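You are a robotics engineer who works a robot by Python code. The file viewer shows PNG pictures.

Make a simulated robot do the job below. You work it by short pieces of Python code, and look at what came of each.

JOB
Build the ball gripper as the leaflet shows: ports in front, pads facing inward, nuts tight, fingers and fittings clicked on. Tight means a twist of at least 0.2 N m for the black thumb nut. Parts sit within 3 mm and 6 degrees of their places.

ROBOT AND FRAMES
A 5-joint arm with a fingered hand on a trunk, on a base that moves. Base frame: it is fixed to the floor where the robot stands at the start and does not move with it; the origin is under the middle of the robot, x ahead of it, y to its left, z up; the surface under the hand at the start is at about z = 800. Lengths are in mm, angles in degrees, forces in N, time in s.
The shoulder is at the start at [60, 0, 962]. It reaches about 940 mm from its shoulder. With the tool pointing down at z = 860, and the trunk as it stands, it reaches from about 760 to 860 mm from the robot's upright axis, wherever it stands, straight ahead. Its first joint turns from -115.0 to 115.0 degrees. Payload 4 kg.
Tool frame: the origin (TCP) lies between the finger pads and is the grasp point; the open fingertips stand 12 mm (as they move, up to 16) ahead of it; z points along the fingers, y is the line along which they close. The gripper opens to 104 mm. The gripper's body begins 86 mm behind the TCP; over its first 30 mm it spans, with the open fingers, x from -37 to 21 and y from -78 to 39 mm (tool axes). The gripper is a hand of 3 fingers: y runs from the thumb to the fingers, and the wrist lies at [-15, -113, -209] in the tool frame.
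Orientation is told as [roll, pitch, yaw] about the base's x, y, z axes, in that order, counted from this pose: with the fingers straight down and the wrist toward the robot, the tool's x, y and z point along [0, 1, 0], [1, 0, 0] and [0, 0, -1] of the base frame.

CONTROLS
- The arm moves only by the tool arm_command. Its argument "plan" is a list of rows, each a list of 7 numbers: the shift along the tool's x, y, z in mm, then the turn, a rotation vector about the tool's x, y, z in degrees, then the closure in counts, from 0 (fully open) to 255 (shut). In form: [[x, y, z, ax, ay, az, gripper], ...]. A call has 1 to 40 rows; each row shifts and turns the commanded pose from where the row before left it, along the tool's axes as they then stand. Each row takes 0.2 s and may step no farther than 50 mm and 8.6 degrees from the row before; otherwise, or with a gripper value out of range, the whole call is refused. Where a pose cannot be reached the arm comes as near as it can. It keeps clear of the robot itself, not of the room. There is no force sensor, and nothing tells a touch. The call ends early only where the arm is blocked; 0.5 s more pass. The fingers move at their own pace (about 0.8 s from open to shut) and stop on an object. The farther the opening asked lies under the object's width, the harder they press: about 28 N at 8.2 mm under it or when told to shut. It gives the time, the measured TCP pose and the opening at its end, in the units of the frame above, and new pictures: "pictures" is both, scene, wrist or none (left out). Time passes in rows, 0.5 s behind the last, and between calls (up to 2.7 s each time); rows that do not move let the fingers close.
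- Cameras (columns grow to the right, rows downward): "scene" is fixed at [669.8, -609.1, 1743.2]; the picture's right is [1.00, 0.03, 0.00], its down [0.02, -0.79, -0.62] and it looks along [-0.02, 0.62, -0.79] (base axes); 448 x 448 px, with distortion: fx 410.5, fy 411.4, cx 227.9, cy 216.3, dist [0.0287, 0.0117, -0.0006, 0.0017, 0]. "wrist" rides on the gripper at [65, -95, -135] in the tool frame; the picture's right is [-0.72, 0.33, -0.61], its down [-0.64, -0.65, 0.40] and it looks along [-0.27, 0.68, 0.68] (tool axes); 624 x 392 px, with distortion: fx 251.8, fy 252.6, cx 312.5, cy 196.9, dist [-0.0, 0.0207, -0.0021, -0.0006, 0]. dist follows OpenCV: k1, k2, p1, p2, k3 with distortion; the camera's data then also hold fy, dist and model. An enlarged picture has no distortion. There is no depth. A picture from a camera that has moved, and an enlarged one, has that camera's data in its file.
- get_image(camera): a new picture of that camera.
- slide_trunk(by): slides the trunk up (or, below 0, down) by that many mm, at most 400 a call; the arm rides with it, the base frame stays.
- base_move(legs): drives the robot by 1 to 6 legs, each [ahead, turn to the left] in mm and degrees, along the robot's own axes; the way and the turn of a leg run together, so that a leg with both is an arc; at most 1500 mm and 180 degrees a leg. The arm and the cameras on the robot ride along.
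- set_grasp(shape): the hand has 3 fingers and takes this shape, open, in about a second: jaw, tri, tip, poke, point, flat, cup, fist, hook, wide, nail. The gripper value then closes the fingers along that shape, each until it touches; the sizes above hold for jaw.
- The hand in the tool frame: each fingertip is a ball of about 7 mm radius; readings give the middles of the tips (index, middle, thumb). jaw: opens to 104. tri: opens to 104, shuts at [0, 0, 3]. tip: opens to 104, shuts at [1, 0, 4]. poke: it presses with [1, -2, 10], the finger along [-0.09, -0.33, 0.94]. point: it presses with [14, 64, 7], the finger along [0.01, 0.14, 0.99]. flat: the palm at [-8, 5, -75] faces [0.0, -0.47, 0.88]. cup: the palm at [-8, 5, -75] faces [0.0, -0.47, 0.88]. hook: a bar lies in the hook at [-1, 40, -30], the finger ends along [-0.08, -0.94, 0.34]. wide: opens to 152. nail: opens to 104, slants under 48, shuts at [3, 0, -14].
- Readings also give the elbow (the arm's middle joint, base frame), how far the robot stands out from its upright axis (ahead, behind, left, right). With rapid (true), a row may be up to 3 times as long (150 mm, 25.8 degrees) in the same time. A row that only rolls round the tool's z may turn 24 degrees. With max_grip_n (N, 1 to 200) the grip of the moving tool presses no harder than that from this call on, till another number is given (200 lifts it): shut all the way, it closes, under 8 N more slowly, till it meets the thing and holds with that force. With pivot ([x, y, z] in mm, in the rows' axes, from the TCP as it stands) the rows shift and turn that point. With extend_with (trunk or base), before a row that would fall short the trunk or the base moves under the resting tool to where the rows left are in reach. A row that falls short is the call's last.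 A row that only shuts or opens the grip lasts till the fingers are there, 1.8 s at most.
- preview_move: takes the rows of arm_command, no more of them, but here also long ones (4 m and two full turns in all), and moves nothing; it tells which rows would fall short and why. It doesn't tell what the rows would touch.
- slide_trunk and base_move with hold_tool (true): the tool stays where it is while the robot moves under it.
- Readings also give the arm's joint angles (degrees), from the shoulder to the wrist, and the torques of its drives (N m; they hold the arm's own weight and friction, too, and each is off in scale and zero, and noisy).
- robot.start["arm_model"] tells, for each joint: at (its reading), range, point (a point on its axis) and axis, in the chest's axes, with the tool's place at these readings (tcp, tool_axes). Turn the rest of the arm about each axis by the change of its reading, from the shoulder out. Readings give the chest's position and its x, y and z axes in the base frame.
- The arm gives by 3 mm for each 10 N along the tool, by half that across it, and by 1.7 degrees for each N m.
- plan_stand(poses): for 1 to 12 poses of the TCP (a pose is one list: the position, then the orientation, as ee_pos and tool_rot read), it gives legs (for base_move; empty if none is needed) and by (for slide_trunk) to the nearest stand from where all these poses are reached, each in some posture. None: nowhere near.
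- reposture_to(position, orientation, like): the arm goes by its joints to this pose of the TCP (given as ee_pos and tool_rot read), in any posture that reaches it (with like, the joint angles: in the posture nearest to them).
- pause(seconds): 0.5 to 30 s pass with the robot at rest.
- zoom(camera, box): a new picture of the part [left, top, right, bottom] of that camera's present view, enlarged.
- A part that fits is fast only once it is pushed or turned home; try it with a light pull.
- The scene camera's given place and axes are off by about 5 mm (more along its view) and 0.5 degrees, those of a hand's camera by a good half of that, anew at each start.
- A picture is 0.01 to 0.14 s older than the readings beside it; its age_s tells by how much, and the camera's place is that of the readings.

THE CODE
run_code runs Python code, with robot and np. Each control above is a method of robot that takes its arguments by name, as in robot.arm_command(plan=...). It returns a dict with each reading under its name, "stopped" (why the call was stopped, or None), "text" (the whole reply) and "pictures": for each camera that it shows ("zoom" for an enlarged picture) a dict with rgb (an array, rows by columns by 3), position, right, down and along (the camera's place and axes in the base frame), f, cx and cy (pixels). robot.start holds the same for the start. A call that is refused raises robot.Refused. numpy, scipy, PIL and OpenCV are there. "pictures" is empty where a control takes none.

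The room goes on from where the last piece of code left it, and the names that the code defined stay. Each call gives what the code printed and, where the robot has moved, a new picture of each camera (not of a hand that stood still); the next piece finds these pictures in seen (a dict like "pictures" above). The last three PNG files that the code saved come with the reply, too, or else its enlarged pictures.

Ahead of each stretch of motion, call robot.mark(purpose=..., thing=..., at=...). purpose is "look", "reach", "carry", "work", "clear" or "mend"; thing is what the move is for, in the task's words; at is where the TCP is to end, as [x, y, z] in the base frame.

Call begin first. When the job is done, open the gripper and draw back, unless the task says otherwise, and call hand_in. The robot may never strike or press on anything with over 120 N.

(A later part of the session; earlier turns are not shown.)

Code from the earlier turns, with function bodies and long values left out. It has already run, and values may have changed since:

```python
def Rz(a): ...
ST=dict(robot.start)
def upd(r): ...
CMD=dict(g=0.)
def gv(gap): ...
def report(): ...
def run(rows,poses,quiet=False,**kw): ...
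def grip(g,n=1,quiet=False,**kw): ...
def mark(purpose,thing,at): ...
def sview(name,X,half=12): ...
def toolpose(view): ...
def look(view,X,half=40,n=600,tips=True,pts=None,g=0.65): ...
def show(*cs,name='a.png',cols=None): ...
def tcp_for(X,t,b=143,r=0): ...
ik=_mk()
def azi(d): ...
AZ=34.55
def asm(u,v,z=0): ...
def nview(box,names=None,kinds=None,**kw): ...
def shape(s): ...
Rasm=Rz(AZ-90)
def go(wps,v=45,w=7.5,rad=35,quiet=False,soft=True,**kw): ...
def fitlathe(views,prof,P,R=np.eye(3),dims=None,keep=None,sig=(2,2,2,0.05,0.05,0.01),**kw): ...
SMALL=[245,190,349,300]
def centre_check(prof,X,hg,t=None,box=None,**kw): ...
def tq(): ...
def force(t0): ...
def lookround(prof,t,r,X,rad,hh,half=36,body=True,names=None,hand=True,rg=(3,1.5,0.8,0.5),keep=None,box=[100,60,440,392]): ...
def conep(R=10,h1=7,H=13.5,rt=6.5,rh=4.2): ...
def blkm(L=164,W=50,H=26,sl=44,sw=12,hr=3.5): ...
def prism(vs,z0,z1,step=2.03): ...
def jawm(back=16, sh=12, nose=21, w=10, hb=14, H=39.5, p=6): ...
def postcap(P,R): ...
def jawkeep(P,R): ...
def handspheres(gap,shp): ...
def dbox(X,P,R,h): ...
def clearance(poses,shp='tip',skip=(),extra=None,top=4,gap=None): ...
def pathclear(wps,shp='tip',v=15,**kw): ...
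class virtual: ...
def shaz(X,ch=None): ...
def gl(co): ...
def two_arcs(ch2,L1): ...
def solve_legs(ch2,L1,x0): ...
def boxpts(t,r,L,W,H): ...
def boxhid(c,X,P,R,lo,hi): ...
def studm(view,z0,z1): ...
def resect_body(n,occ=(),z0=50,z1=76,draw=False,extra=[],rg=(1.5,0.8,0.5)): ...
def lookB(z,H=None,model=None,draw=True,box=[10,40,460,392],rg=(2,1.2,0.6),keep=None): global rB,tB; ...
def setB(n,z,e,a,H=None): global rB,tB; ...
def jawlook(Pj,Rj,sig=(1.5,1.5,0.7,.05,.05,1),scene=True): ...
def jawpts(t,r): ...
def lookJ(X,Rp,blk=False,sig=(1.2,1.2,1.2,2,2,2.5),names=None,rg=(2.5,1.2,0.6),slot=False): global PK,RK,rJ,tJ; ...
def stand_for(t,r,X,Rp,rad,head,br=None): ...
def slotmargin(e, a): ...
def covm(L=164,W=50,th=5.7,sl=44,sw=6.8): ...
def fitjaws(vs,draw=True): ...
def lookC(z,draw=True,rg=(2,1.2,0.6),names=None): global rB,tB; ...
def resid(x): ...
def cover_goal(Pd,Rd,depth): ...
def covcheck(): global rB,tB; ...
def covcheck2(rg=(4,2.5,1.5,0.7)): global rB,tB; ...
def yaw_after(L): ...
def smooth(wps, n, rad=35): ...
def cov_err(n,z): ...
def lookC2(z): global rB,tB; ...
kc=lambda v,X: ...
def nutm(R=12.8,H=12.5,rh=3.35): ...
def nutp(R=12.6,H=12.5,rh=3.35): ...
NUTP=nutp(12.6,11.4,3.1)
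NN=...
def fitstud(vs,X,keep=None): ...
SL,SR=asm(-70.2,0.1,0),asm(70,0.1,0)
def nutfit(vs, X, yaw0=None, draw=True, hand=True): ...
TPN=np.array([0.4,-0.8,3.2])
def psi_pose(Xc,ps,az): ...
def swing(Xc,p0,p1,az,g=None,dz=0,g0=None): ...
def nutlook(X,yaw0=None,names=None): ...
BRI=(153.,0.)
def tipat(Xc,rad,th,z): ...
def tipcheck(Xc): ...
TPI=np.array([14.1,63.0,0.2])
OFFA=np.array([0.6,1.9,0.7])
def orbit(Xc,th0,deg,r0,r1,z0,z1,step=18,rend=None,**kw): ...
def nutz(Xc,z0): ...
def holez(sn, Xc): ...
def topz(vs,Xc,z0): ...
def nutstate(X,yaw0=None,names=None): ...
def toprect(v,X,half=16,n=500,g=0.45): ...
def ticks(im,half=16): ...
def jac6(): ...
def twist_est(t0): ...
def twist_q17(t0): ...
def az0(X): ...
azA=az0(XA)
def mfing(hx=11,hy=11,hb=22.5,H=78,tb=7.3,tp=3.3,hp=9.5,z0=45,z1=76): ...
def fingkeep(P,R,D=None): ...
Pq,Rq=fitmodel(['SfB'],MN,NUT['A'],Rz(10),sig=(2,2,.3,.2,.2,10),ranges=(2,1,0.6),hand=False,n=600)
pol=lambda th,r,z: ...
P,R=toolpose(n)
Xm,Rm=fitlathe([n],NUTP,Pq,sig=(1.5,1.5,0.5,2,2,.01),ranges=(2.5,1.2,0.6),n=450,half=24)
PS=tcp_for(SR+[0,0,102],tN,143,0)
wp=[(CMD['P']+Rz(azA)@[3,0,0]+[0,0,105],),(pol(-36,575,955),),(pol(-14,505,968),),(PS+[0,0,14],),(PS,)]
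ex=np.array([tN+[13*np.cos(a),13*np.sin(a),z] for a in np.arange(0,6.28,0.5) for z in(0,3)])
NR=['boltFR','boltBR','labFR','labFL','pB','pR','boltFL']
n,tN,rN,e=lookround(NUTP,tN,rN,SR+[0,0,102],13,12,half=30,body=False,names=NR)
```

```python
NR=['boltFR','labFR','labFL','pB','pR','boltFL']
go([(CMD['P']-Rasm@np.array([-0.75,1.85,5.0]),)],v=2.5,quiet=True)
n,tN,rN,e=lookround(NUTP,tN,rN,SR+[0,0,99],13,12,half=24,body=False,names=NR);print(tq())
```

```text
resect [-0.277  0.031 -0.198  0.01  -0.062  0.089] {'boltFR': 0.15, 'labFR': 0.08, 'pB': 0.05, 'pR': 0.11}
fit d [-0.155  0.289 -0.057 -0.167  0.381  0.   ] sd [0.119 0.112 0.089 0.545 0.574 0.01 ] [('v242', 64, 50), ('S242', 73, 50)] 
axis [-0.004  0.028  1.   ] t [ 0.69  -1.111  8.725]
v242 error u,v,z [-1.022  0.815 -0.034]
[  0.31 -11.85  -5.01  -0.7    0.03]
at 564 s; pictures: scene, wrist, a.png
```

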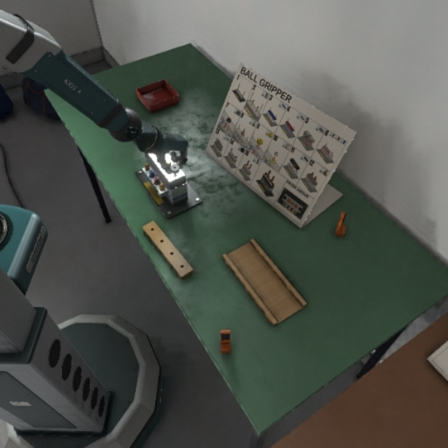

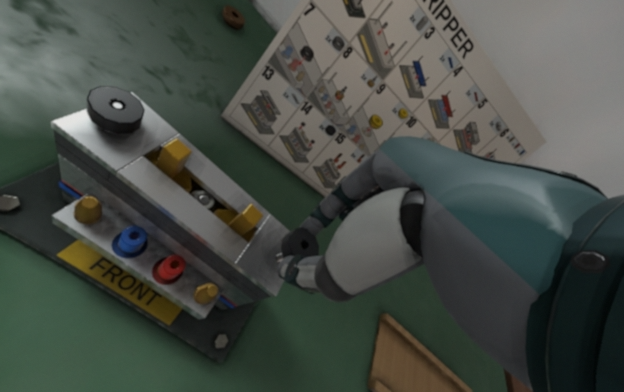

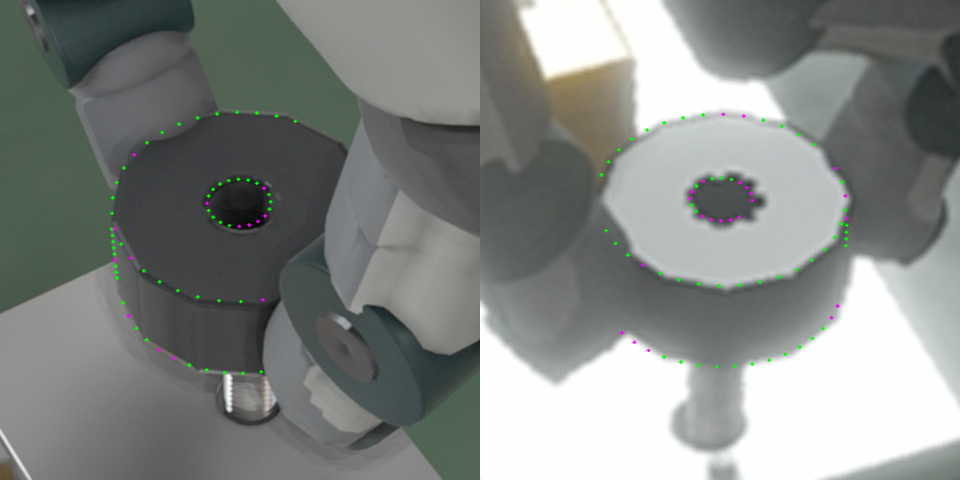

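```python
T0=tq()
go([(CMD['P']-Rasm@np.array([-0.85,0.75,0.8]),),(CMD['P']-Rasm@np.array([-0.85,0.75,4.5]),)],v=1.3,rad=0.3,quiet=True)
n,tN,rN,e=lookround(NUTP,tN,rN,SR+[0,0,94.5],13,12,half=24,body=False,names=NR);print(force(T0))
```

```text
resect [-0.956 -0.272 -0.517  0.01  -0.043  0.082] {'boltFR': 0.1, 'labFR': 0.12, 'pB': 0.06, 'pR': 0.13}
fit d [-0.129  0.346  0.05   2.455  0.854 -0.   ] sd [0.128 0.108 0.088 0.553 0.61  0.01 ] [('v243', 64, 49), ('S243', 73, 48)] 
axis [0.037 0.017 0.999] t [ 1.045 -1.007  8.674]
v243 error u,v,z [ 0.125 -0.281  0.819]
[-0.189  0.179  0.452]
at 566 s; pictures: scene, wrist, a.png
```

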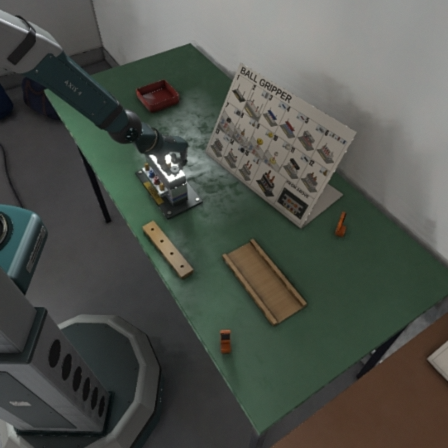

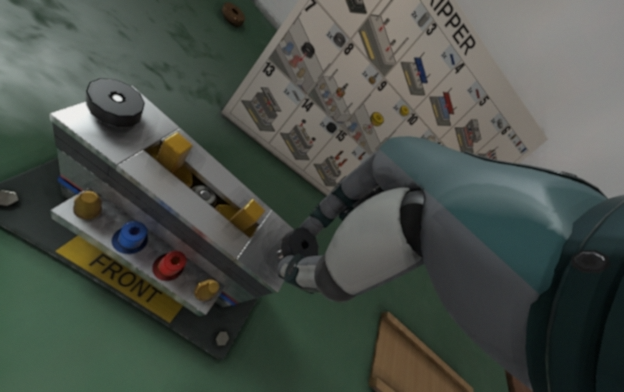

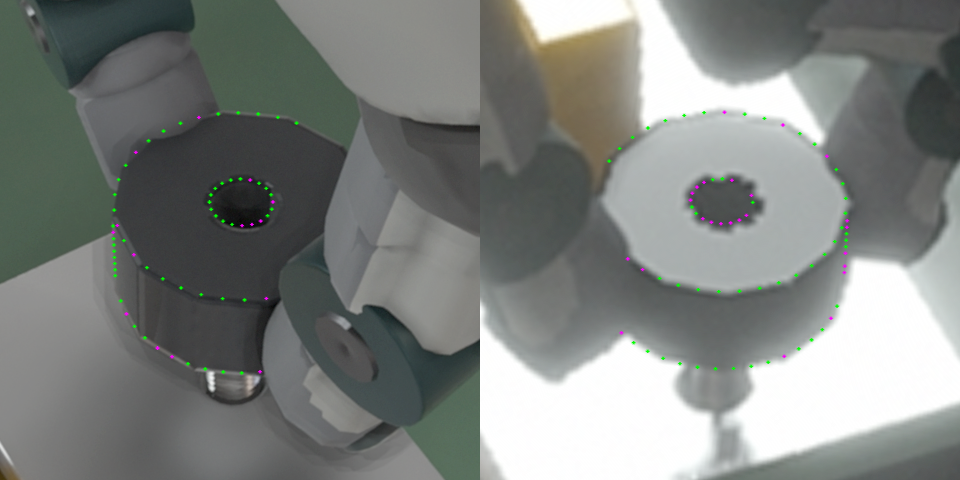

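```python
go([(CMD['P']-Rasm@np.array([0.1,-0.1,9.8]),)],v=2.5,quiet=True)
n,tN,rN,e=lookround(NUTP,tN,rN,SR+[0,0,87],13,12,half=24,body=False,names=NR);print(force(T0))
```

```text
resect [ 0.713 -0.429 -0.415  0.014 -0.069  0.067] {'boltFR': 0.09, 'labFR': 0.12, 'pB': 0.04, 'pR': 0.13}
fit d [ 0.281  0.486  0.242 -1.339 -1.839  0.   ] sd [0.121 0.105 0.088 0.527 0.587 0.01 ] [('v244', 64, 53), ('S244', 82, 59)] 
axis [0.001 0.001 1.   ] t [ 1.265 -0.49   8.433]
v244 error u,v,z [-0.663  0.189 -0.165]
[-2.492  0.406  3.571]
at 567 s; pictures: scene, wrist, a.png
```

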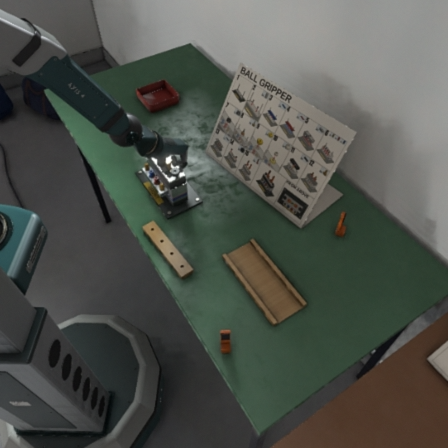

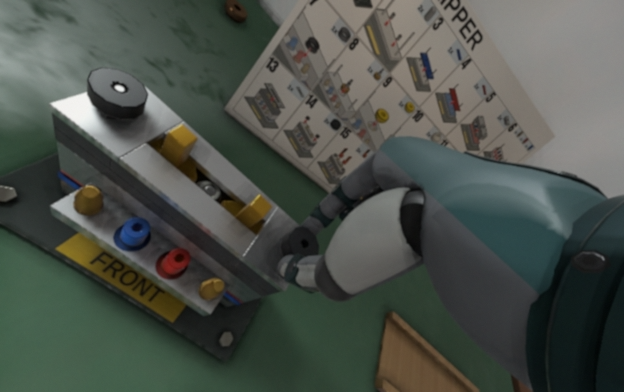

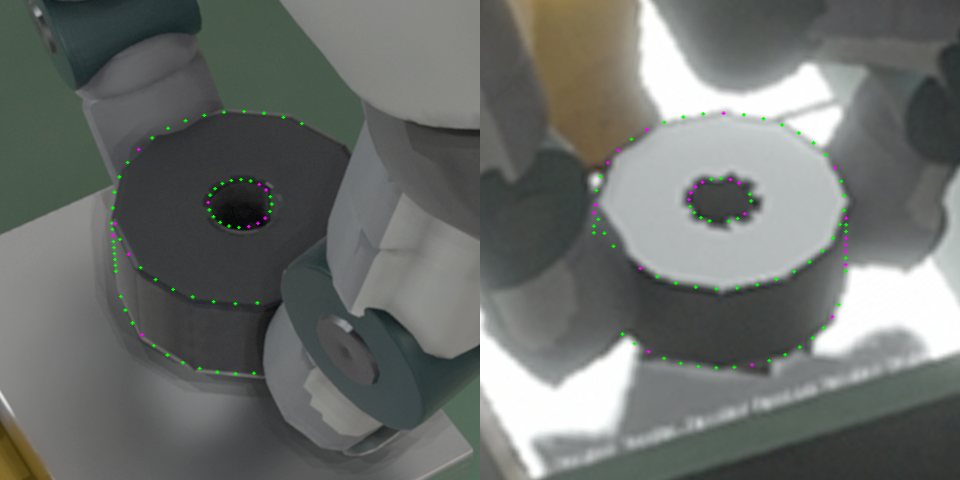

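```python
XRc=CMD['P']+CMD['R']@TPN+Rasm@[-0.7,0,0];AZR=az0(XRc);print(AZR,Rasm.T@(XRc-SR))
nR0=n
mark('work','second thumb nut',psi_pose(XRc,35,AZR)[0])
go(swing(XRc,0,35,AZR),v=20,w=6,rad=1,soft=False)
n=nview([130,100,440,392],NR);sn='S'+n[1:];sview(sn,[SR+[0,0,93]],18);print(tq())
Pn,Rn_=nutfit([n,sn],SR+[0,0,86.8])
show(*[ticks(toprect(v,SR+[0,0,98.4],n=450)) for v in(nR0,n)],name='b.png')
```

```text
36.682302225368225 [ 0.477 -2.226 88.245]
t 569.1 P [506.  184.5 930.2] uv [135.005 521.392] P-cmd [1.822 1.294 4.078] rot err [ 0.224  0.106 -0.184] gap 19.7 tips [[1.4, 17.2, 3.7], [-8.0, -3.4, -59.1], [1.2, -17.4, 2.9]] stop None
resect [-0.095 -0.365 -0.445 -0.005 -0.057  0.098] {'boltFR': 0.31, 'labFR': 3.39, 'pB': 0.07, 'pR': 0.1}
[  1.17 -10.5   -2.94  -0.21  -0.03]
fit d [-0.168 -0.048  0.218 -0.026 -0.042  0.29 ] sd [0.349 0.123 0.515 0.291 0.291 2.269] [('v245', 48, 39)] 
nut [69.924 -0.276 87.032] yaw mod 30 11.7 [ 3.2 11.4 14.2]
at 569 s; pictures: scene, wrist, a.png, b.png
```

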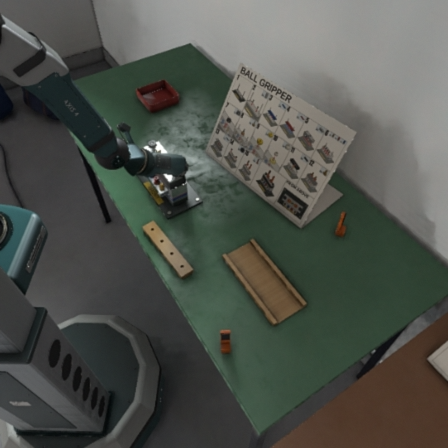

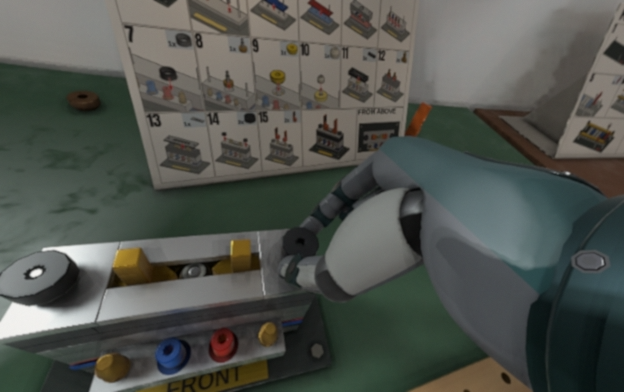

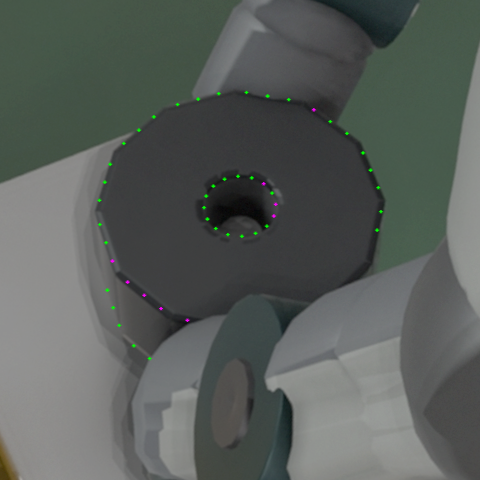

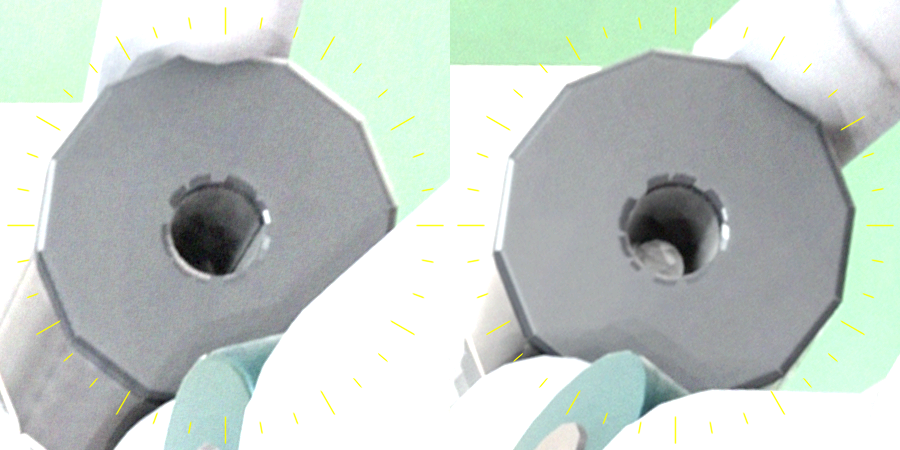

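```python
NNL=NN;NN=['boltFR','boltFL','labFL','pB','pR']
Q0=tcp_for(tipat(SR,26,210,92.5)-OFFA,TPI,*BRI);print(Q0,OFFA)
mark('reach','second thumb nut',Q0)
grip(gv(38),quiet=True)
wp=[(CMD['P']+[0,0,24],),(Q0+[0,0,30],*BRI)]
pathclear(wp,rad=12,gap=38,skip=('studR',))
go(wp,v=25,rad=12,quiet=True)
shape('point')
go([(Q0,*BRI,0)],v=14,soft=False)
n,OFF2=tipcheck(SR);print(OFF2,OFFA)
```

```text
[448.984 115.552 938.184] [0.6 1.9 0.7]
clearance [('stack', (8.4, 'tip0')), ('postR', (19.1, 'thumb')), ('ports', (39.3, 'thumb')), ('postL', (77.5, 'thumb'))]
t 575.4 P [449.  116.9 940.6] uv [158.357 436.108] P-cmd [0.016 1.348 2.416] rot err [-0.011  0.003  0.016] gap 96.0 tips [[14.4, 62.6, -0.1], [-10.2, -6.3, -57.6], [17.5, 31.2, -26.5]] stop None
resect [-0.275  0.011 -0.163  0.033 -0.023  0.021] {'boltFR': 0.13, 'labFL': 0.33, 'pB': 0.08, 'pR': 0.14}
tip [ 11.617 -23.62   94.452] radius 26.3
[-1.062  2.384  2.652] [0.6 1.9 0.7]
at 575 s; pictures: scene, wrist, a.png, b.png
```

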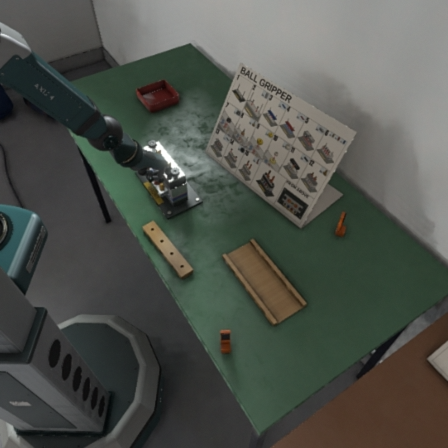

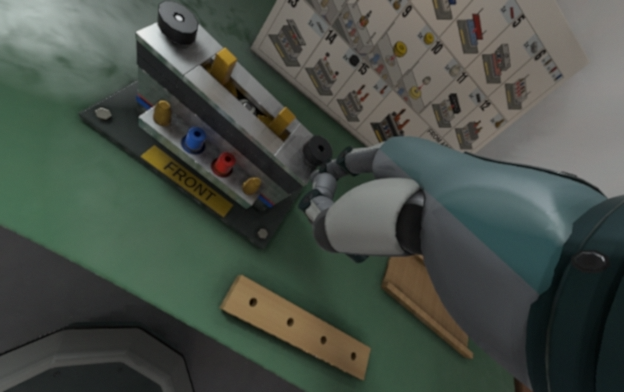

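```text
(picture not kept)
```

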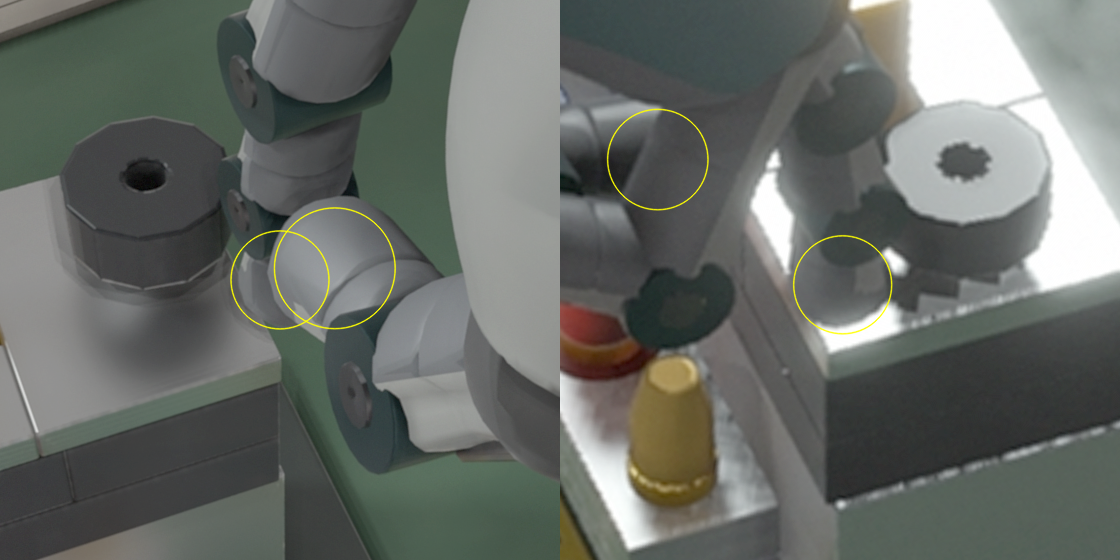

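```python
OFFA=np.array([0.0,2.0,1.6])
mark('work','second thumb nut',tcp_for(tipat(SR,26,180,91)-OFFA,TPI,*BRI))
orbit(SR,210,750,26,10.5,92.5,91,step=20,rend=26)
def nutz2(Xc,z0):
    n=nview([130,60,440,392],NN);sn='S'+n[1:];P,R=toolpose(n);Xt=P+R@np.array(ST['fingertips'][0]);sview(sn,[Xt,Xc+[0,0,90]],18)
    d=Rasm.T@(Xt-Xc);print('tip',d,'radius',np.hypot(*d[:2]).round(1),'azimuth',(azi(Xt-Xc)-AZ).round())
    z=topz([n,sn],Xc,z0);show(look(n,Xc+[0,0,92],22,500,tips=False,g=0.5),look(sn,Xc+[0,0,92],22,500,tips=False,g=0.5),look('S246',SR+[0,0,92],22,500,tips=False,g=0.5),name='b.png');return n,z
print(n);print(topz([n,'S'+n[1:]],SR,86.8))
n,z=nutz2(SR,85)
```

```text
t 583.5 P [443.4 124.8 938.8] uv [148.674 435.975] P-cmd [2.738 1.852 3.016] rot err [ 0.184 -0.105 -0.201] gap 96.0 tips [[14.4, 62.6, -0.1], [-10.2, -6.3, -57.6], [17.5, 31.2, -26.5]] stop None
v246
head underside, yaw [[87.04, 8.03], [87.0, 10.71], [86.91, 16.56]]
86.99675398314582
resect [-0.108  0.193 -0.947  0.022 -0.044  0.019] {'boltFR': 0.17, 'labFL': 0.24, 'pB': 0.14, 'pR': 0.17}
tip [  0.533 -23.583  92.637] radius 23.6 azimuth -179.0
head underside, yaw [[86.02, 6.07], [86.04, 7.17], [85.95, 20.95]]
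at 583 s; pictures: scene, wrist, a.png, b.png
```

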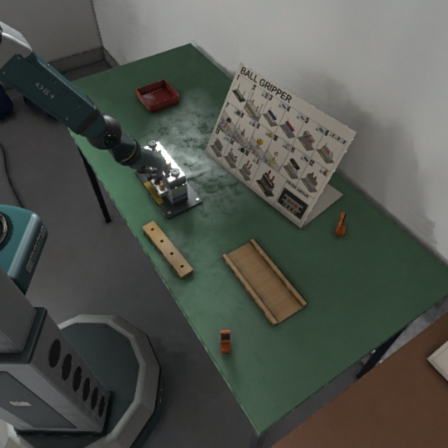

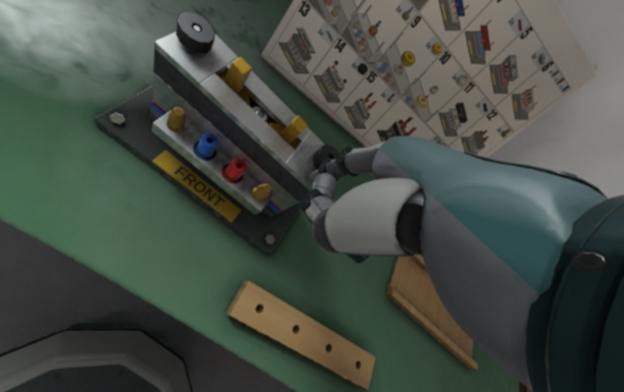

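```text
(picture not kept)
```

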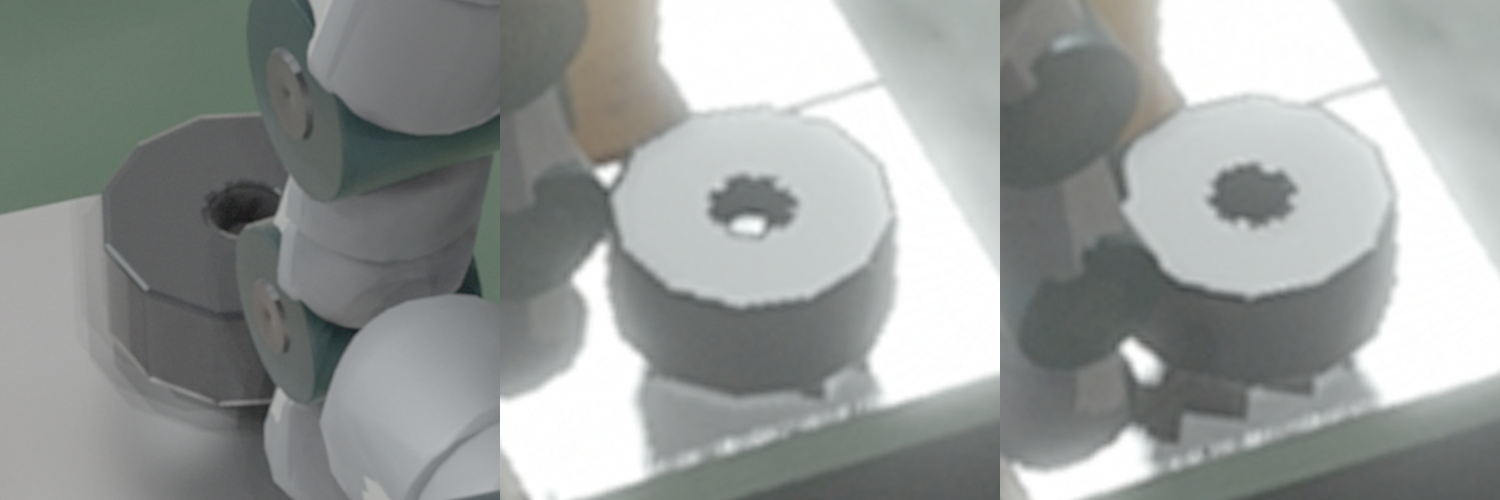

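```python
OFFA=np.array([0.4,2.5,2.4])
orbit(SR,180,720,26,9.5,92.5,91,step=20,rend=26)
n,z=nutz2(SR,84.3)
```

```text
t 591.2 P [442.6 123.  937.6] uv [149.703 434.296] P-cmd [2.355 0.537 2.616] rot err [ 0.046 -0.079 -0.064] gap 96.0 tips [[14.4, 62.6, -0.1], [-10.2, -6.3, -57.6], [17.5, 31.2, -26.5]] stop None
resect [ 0.147  0.784  0.207  0.048 -0.043  0.012] {'boltFR': 0.21, 'labFL': 0.27, 'pB': 0.07, 'pR': 0.12}
tip [  1.838 -25.302  92.178] radius 25.4 azimuth -176.0
head underside, yaw [[84.71, 3.88], [84.75, 9.33], [84.73, 9.96]]
at 591 s; pictures: scene, wrist, a.png, b.png
```

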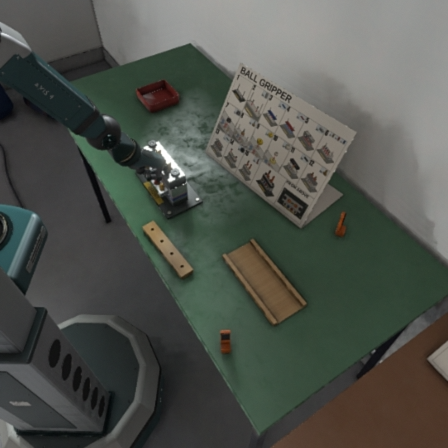

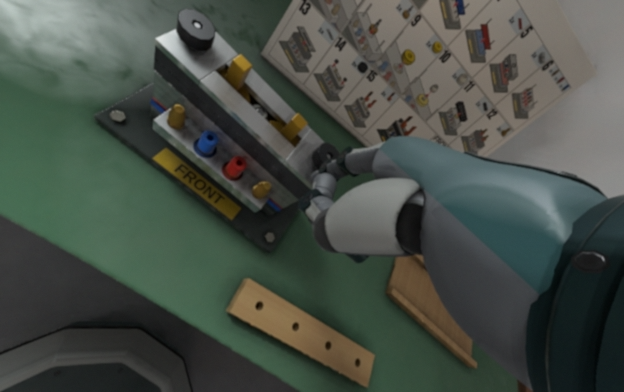

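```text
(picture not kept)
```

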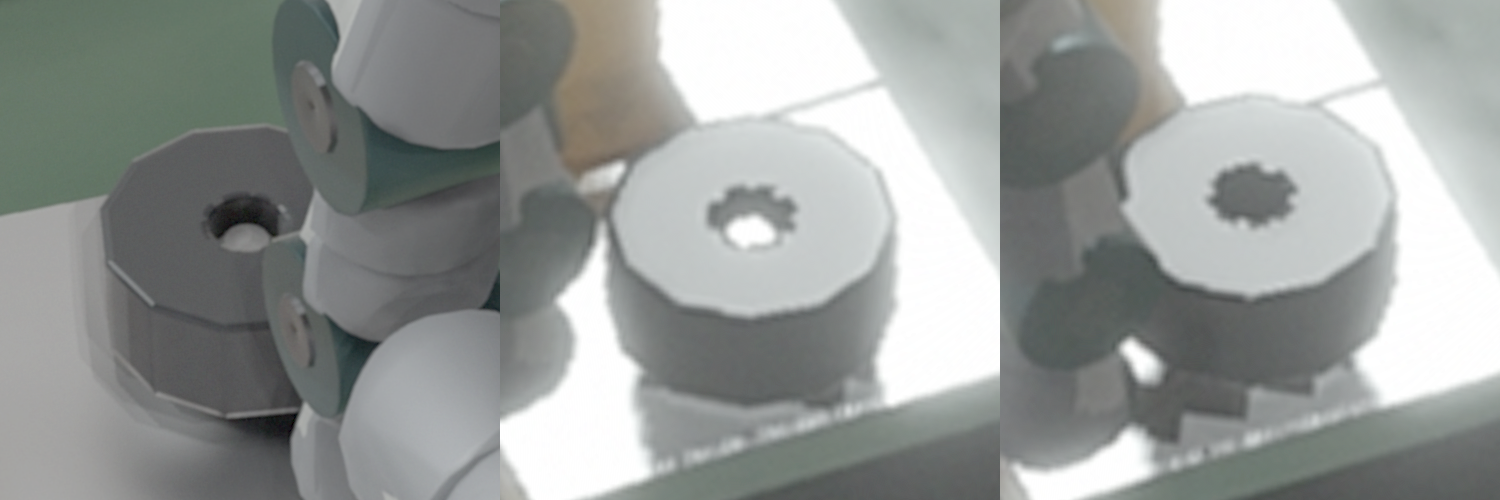

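```python
orbit(SR,180,1080,26,9.5,91.3,89.5,step=20,rend=26)
n,z=nutz2(SR,82.9)
```

```text
t 603.2 P [441.9 123.3 933.7] uv [149.059 433.889] P-cmd [1.646 0.845 0.216] rot err [ 0.07   0.059 -0.192] gap 96.0 tips [[13.0, 60.6, 0.3], [-10.6, -7.3, -58.5], [17.5, 31.2, -26.5]] stop None
resect [ 0.055  0.519 -0.188  0.032 -0.048  0.019] {'boltFR': 0.23, 'labFL': 0.21, 'pB': 0.11, 'pR': 0.12}
tip [  2.748 -27.805  88.799] radius 27.9 azimuth -174.0
head underside, yaw [[83.38, 29.51], [83.52, 0.71], [83.5, 26.45]]
at 603 s; pictures: scene, wrist, a.png, b.png
```

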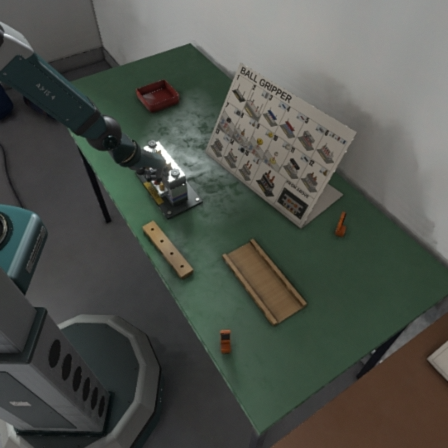

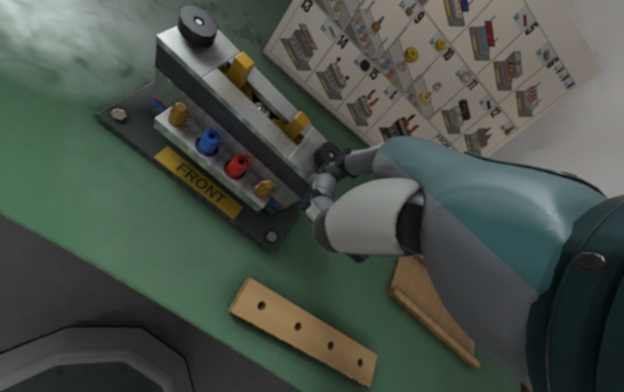

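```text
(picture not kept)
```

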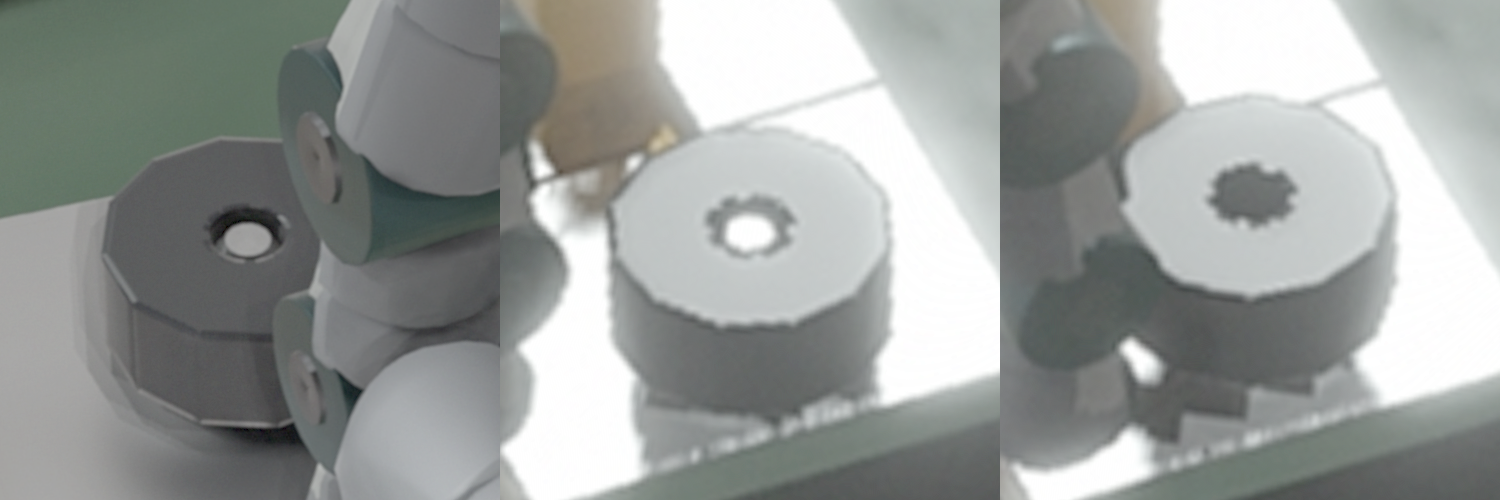

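```python
sview('Sb',[SL+[0,0,90],SR+[0,0,90]],18)
print('left scene',topz(['Sb'],SL,82.8),'right scene',topz(['Sb'],SR,83.3))
print('left start scene',topz(['S221'],SL,86.8),'right start scene',topz(['S246'],SR,86.8))
show(look('Sb',SL+[0,0,90],17,600,tips=False,g=0.9),look('Sb',SR+[0,0,90],17,600,tips=False,g=0.9),name='b.png')
show(ticks(toprect('Sb',SL+[0,0,94.1])),ticks(toprect('Sb',SR+[0,0,94.1])),ticks(toprect(n,SR+[0,0,94.1])),name='a.png')
```

```text
head underside, yaw [[82.56, 0.77], [82.4, 11.78], [82.23, 18.93]]
head underside, yaw [[83.93, 29.58], [83.89, 1.42], [83.83, 25.53]]
left scene 82.3978613325229 right scene 83.88541506626711
head underside, yaw [[86.8, 8.45], [86.85, 2.88], [86.95, 12.57]]
head underside, yaw [[87.64, 4.47], [87.62, 10.21], [87.61, 12.74]]
left start scene 86.84988279412221 right start scene 87.62328711750035
at 603 s; pictures: b.png, a.png
```

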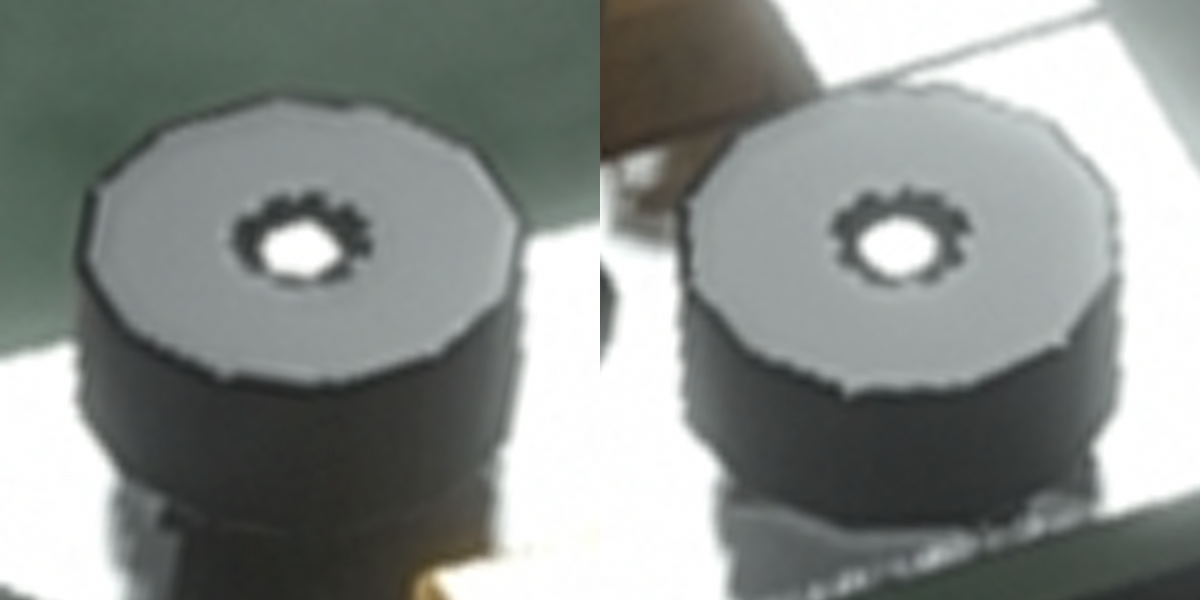

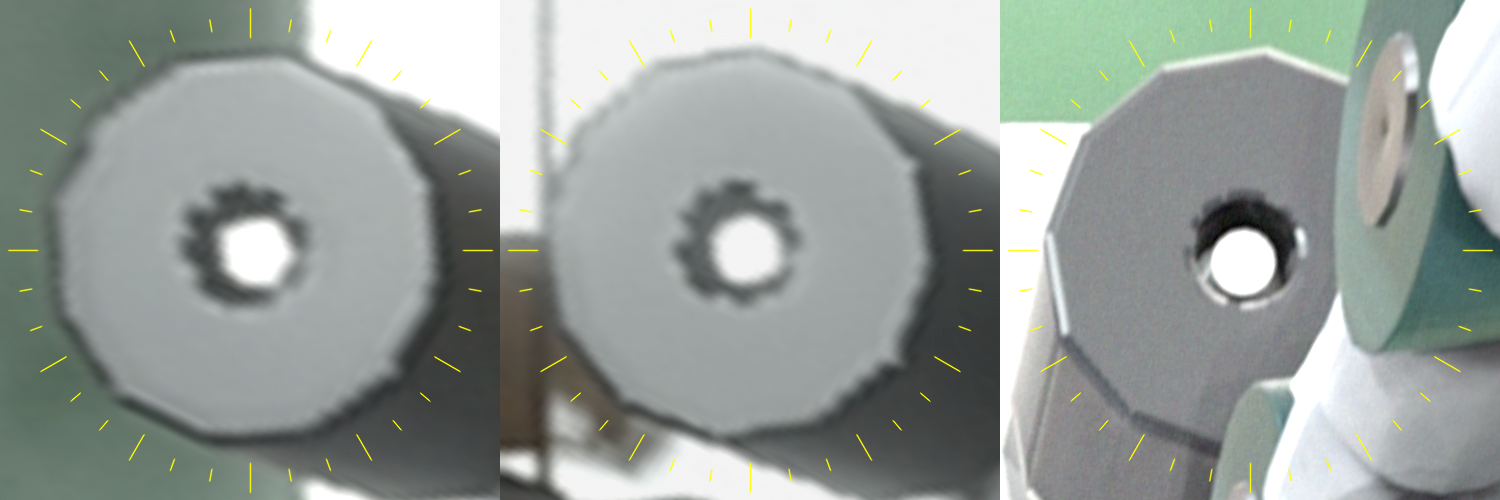

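```python
nprev=n
orbit(SR,180,400,26,9.5,90.5,91,step=20,rend=26)
n,z=nutz2(SR,83.2)
show(ticks(toprect(nprev,SR+[0,0,94.8])),ticks(toprect(n,SR+[0,0,94.8])),ticks(toprect('S'+nprev[1:],SR+[0,0,94.8])),ticks(toprect('S'+n[1:],SR+[0,0,94.8])),name='a.png',cols=2)
```

```text
t 607.7 P [434.  136.1 934.2] uv [134.036 434.642] P-cmd [-3.613 -1.969 -0.784] rot err [-0.576  1.08  -0.2  ] gap 0.0 tips [[5.6, 71.6, -3.5], [-10.6, -7.3, -58.5], [17.5, 31.2, -26.5]] stop None
resect [-0.922 -0.738 -0.48   0.002 -0.026  0.038] {'boltFR': 0.19, 'boltFL': 0.05, 'labFL': 0.11, 'pB': 0.18, 'pR': 0.2}
tip [ -7.097 -17.923  87.365] radius 19.3 azimuth -202.0
head underside, yaw [[83.44, 0.52], [83.47, 3.37], [83.45, 27.69]]
at 608 s; pictures: scene, wrist, b.png, a.png
```

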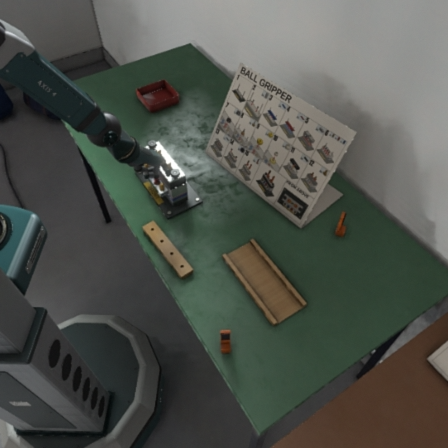

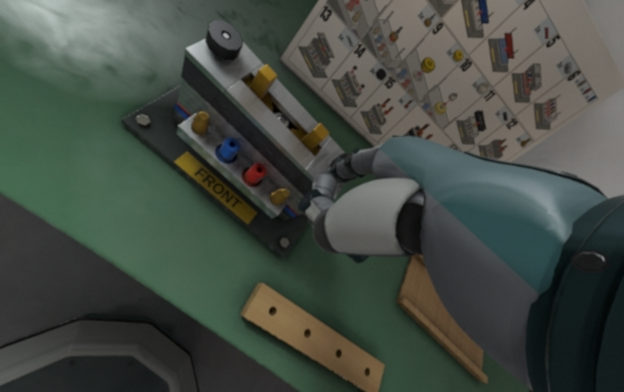

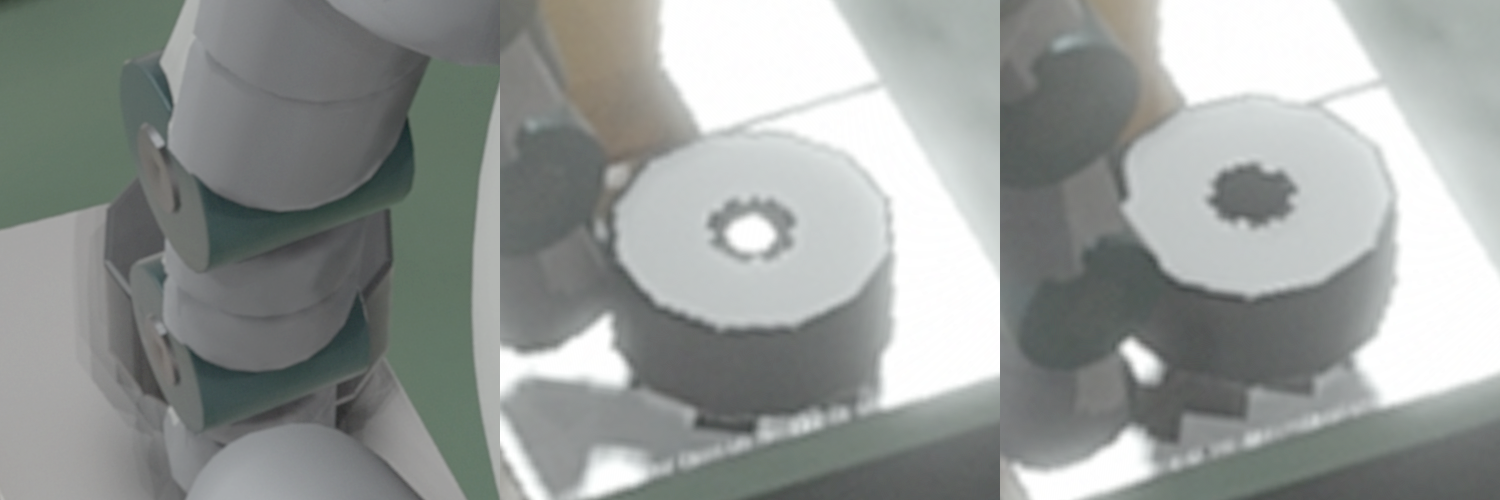

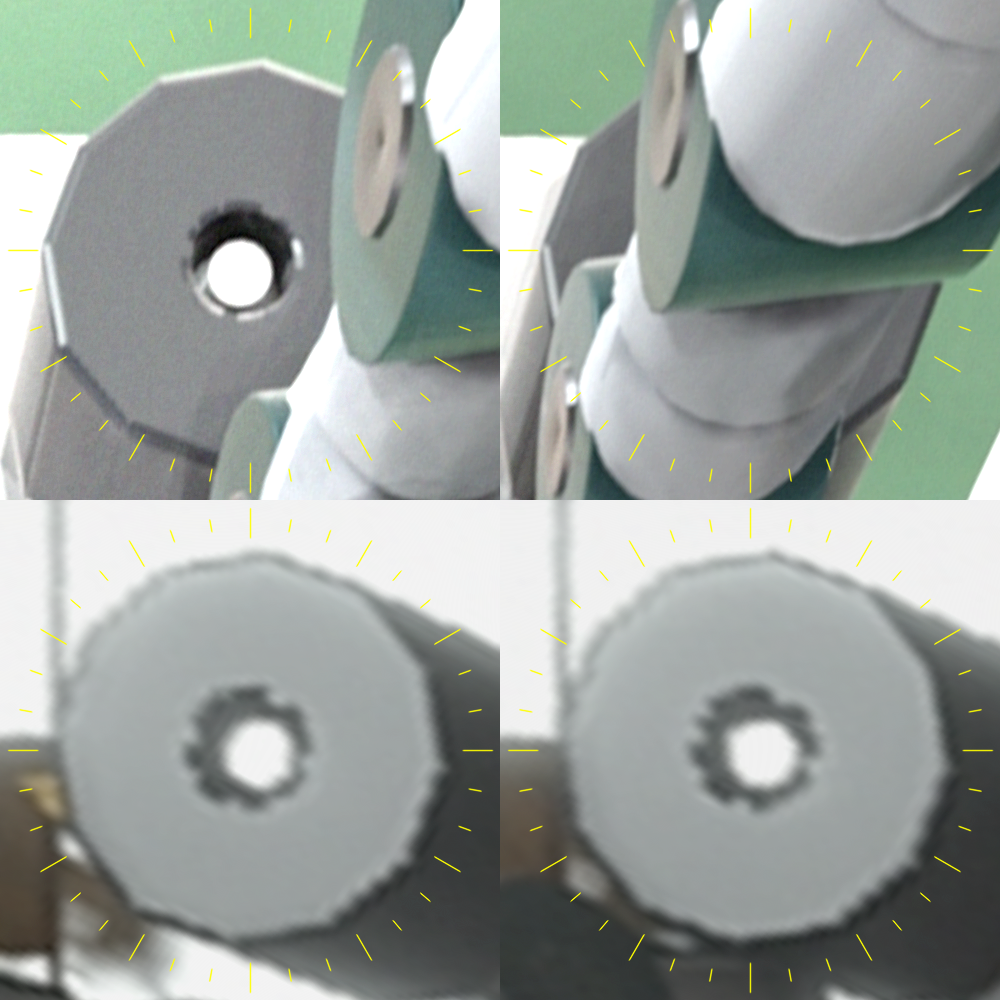

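```python
print(tq());upd(robot.pause(seconds=0.5));report();print(tq(),ST['joint angles'],ik(CMD['P'],CMD['b'],CMD['r'])[0])
n=nview([130,60,440,392],NN);sn='S'+n[1:];P,R=toolpose(n);Xt=P+np.array(ST['fingertips'])@R.T;sview(sn,[Xt[0],SR+[0,0,120],asm(30,0,95)],25)
print((Xt-SR)@Rasm);show(look(n,Xt[0]+[0,0,12],50,750,g=0.55),look(sn,Xt[0]+[0,0,12],50,750,g=0.55),name='b.png')
```

```text
[  0.07 -14.63 -13.    -4.28   0.24]
t 608.2 P [434.8 136.3 935.5] uv [134.325 435.414] P-cmd [-2.813 -1.769  0.516] rot err [-0.394  0.841 -0.399] gap 0.0 tips [[12.8, 73.2, -5.4], [-10.6, -7.3, -58.5], [17.5, 31.2, -26.5]] stop None
[  1.14 -11.83  -8.25  -1.77   0.22] [52.8, 13.1, 0.0, 138.2, 0.0, 2.5, 0.3] [ 52.778  13.258 138.091   1.651   0.   ]
resect [ 0.958  1.475  0.368  0.088 -0.074 -0.036] {'boltFR': 0.41, 'boltFL': 0.1, 'labFL': 0.2, 'pB': 0.17, 'pR': 0.15}
[[-15.036 -10.488  92.59 ]
 [ 11.164 -79.056 159.369]
 [-18.242 -48.093 120.997]]
at 608 s; pictures: scene, wrist, a.png, b.png
```

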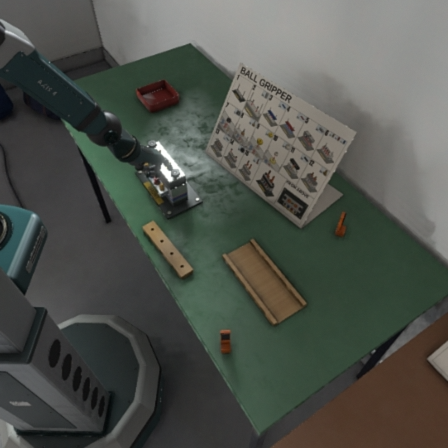

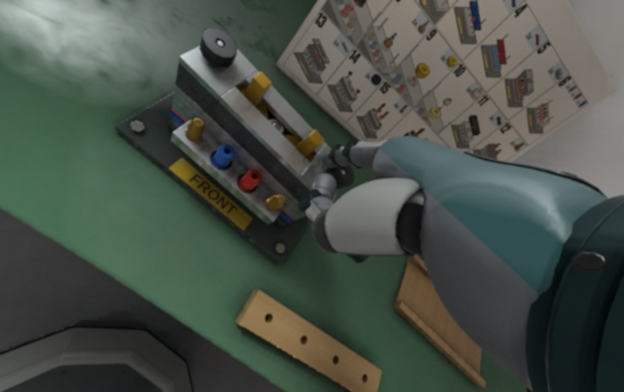

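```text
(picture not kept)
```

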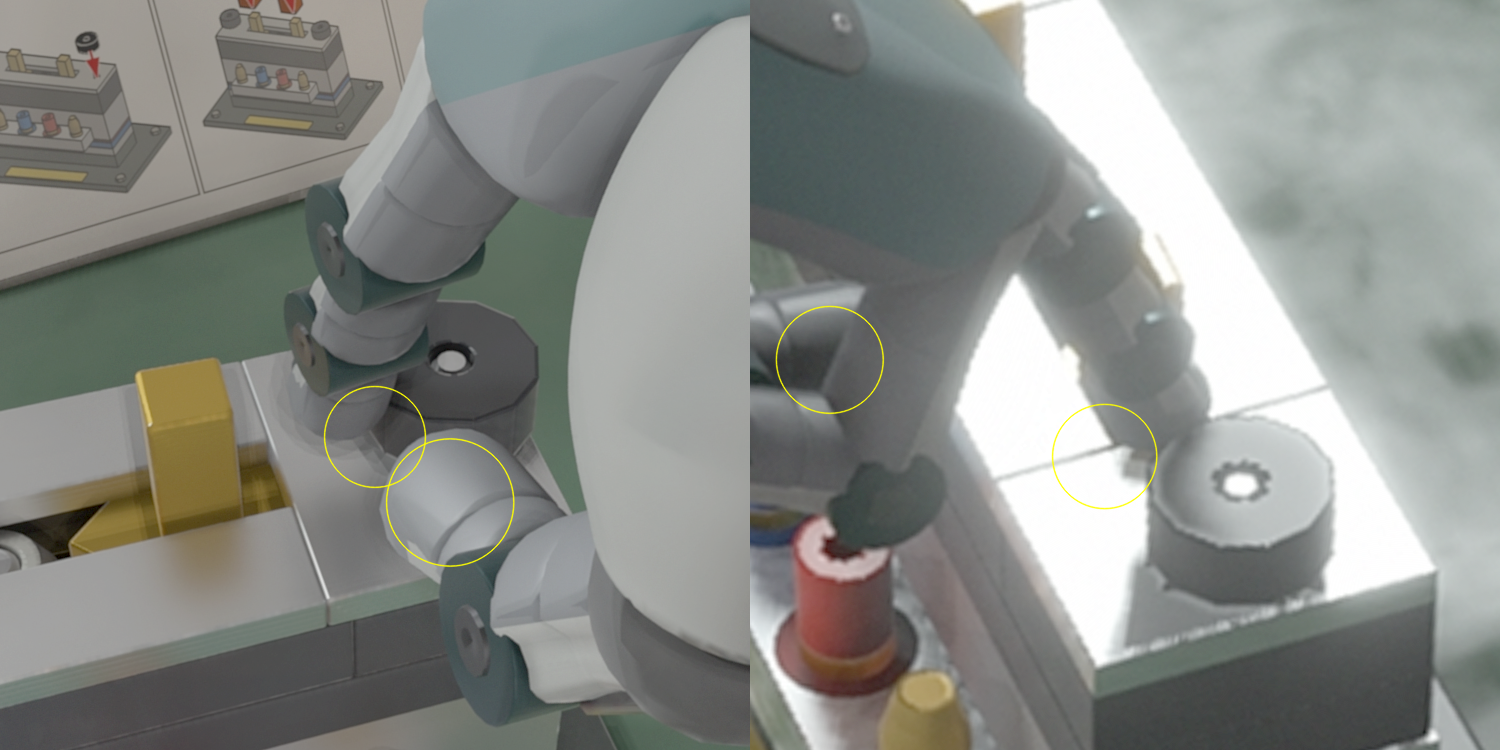

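```python
upd(robot.pause(seconds=1));report();print(tq(),ST['joint angles'])
n=nview([130,60,440,392],NN);sn='S'+n[1:];P,R=toolpose(n);Xt=P+np.array(ST['fingertips'])@R.T;sview(sn,[Xt[0],SR+[0,0,120],asm(30,0,95)],25)
print((Xt-SR)@Rasm);show(look(n,Xt[0]+[0,0,12],50,750,g=0.55),look(sn,Xt[0]+[0,0,12],50,750,g=0.55),name='b.png')
```

```text
t 609.4 P [439.3 139.8 936.5] uv [133.994 441.105] P-cmd [1.687 1.731 1.516] rot err [-0.011  0.003 -0.163] gap 96.1 tips [[12.5, 62.2, 0.4], [-10.6, -7.3, -58.5], [17.5, 31.2, -26.5]] stop None
[ 0.33 -9.89 -4.6  -0.51  0.01] [52.8, 13.2, 0.0, 137.9, 0.0, 2.0, 0.2]
resect [-0.581 -0.35  -0.839  0.014 -0.015 -0.007] {'boltFR': 0.05, 'labFL': 0.25, 'pB': 0.08, 'pR': 0.16}
[[-13.353 -20.342  89.619]
 [ 12.087 -77.725 159.569]
 [-17.301 -46.434 121.451]]
at 609 s; pictures: scene, wrist, a.png, b.png
```

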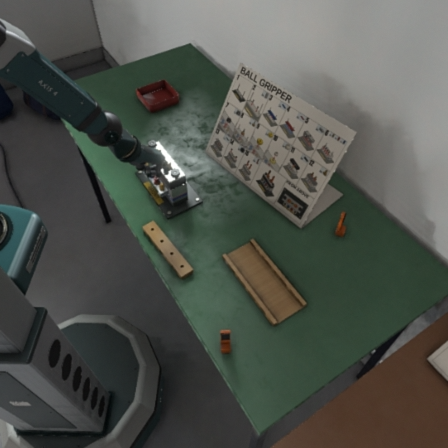

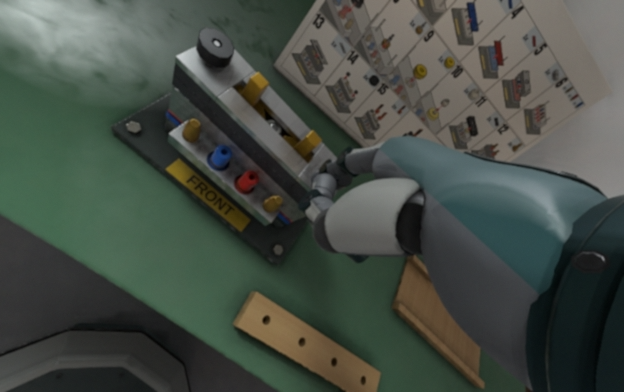

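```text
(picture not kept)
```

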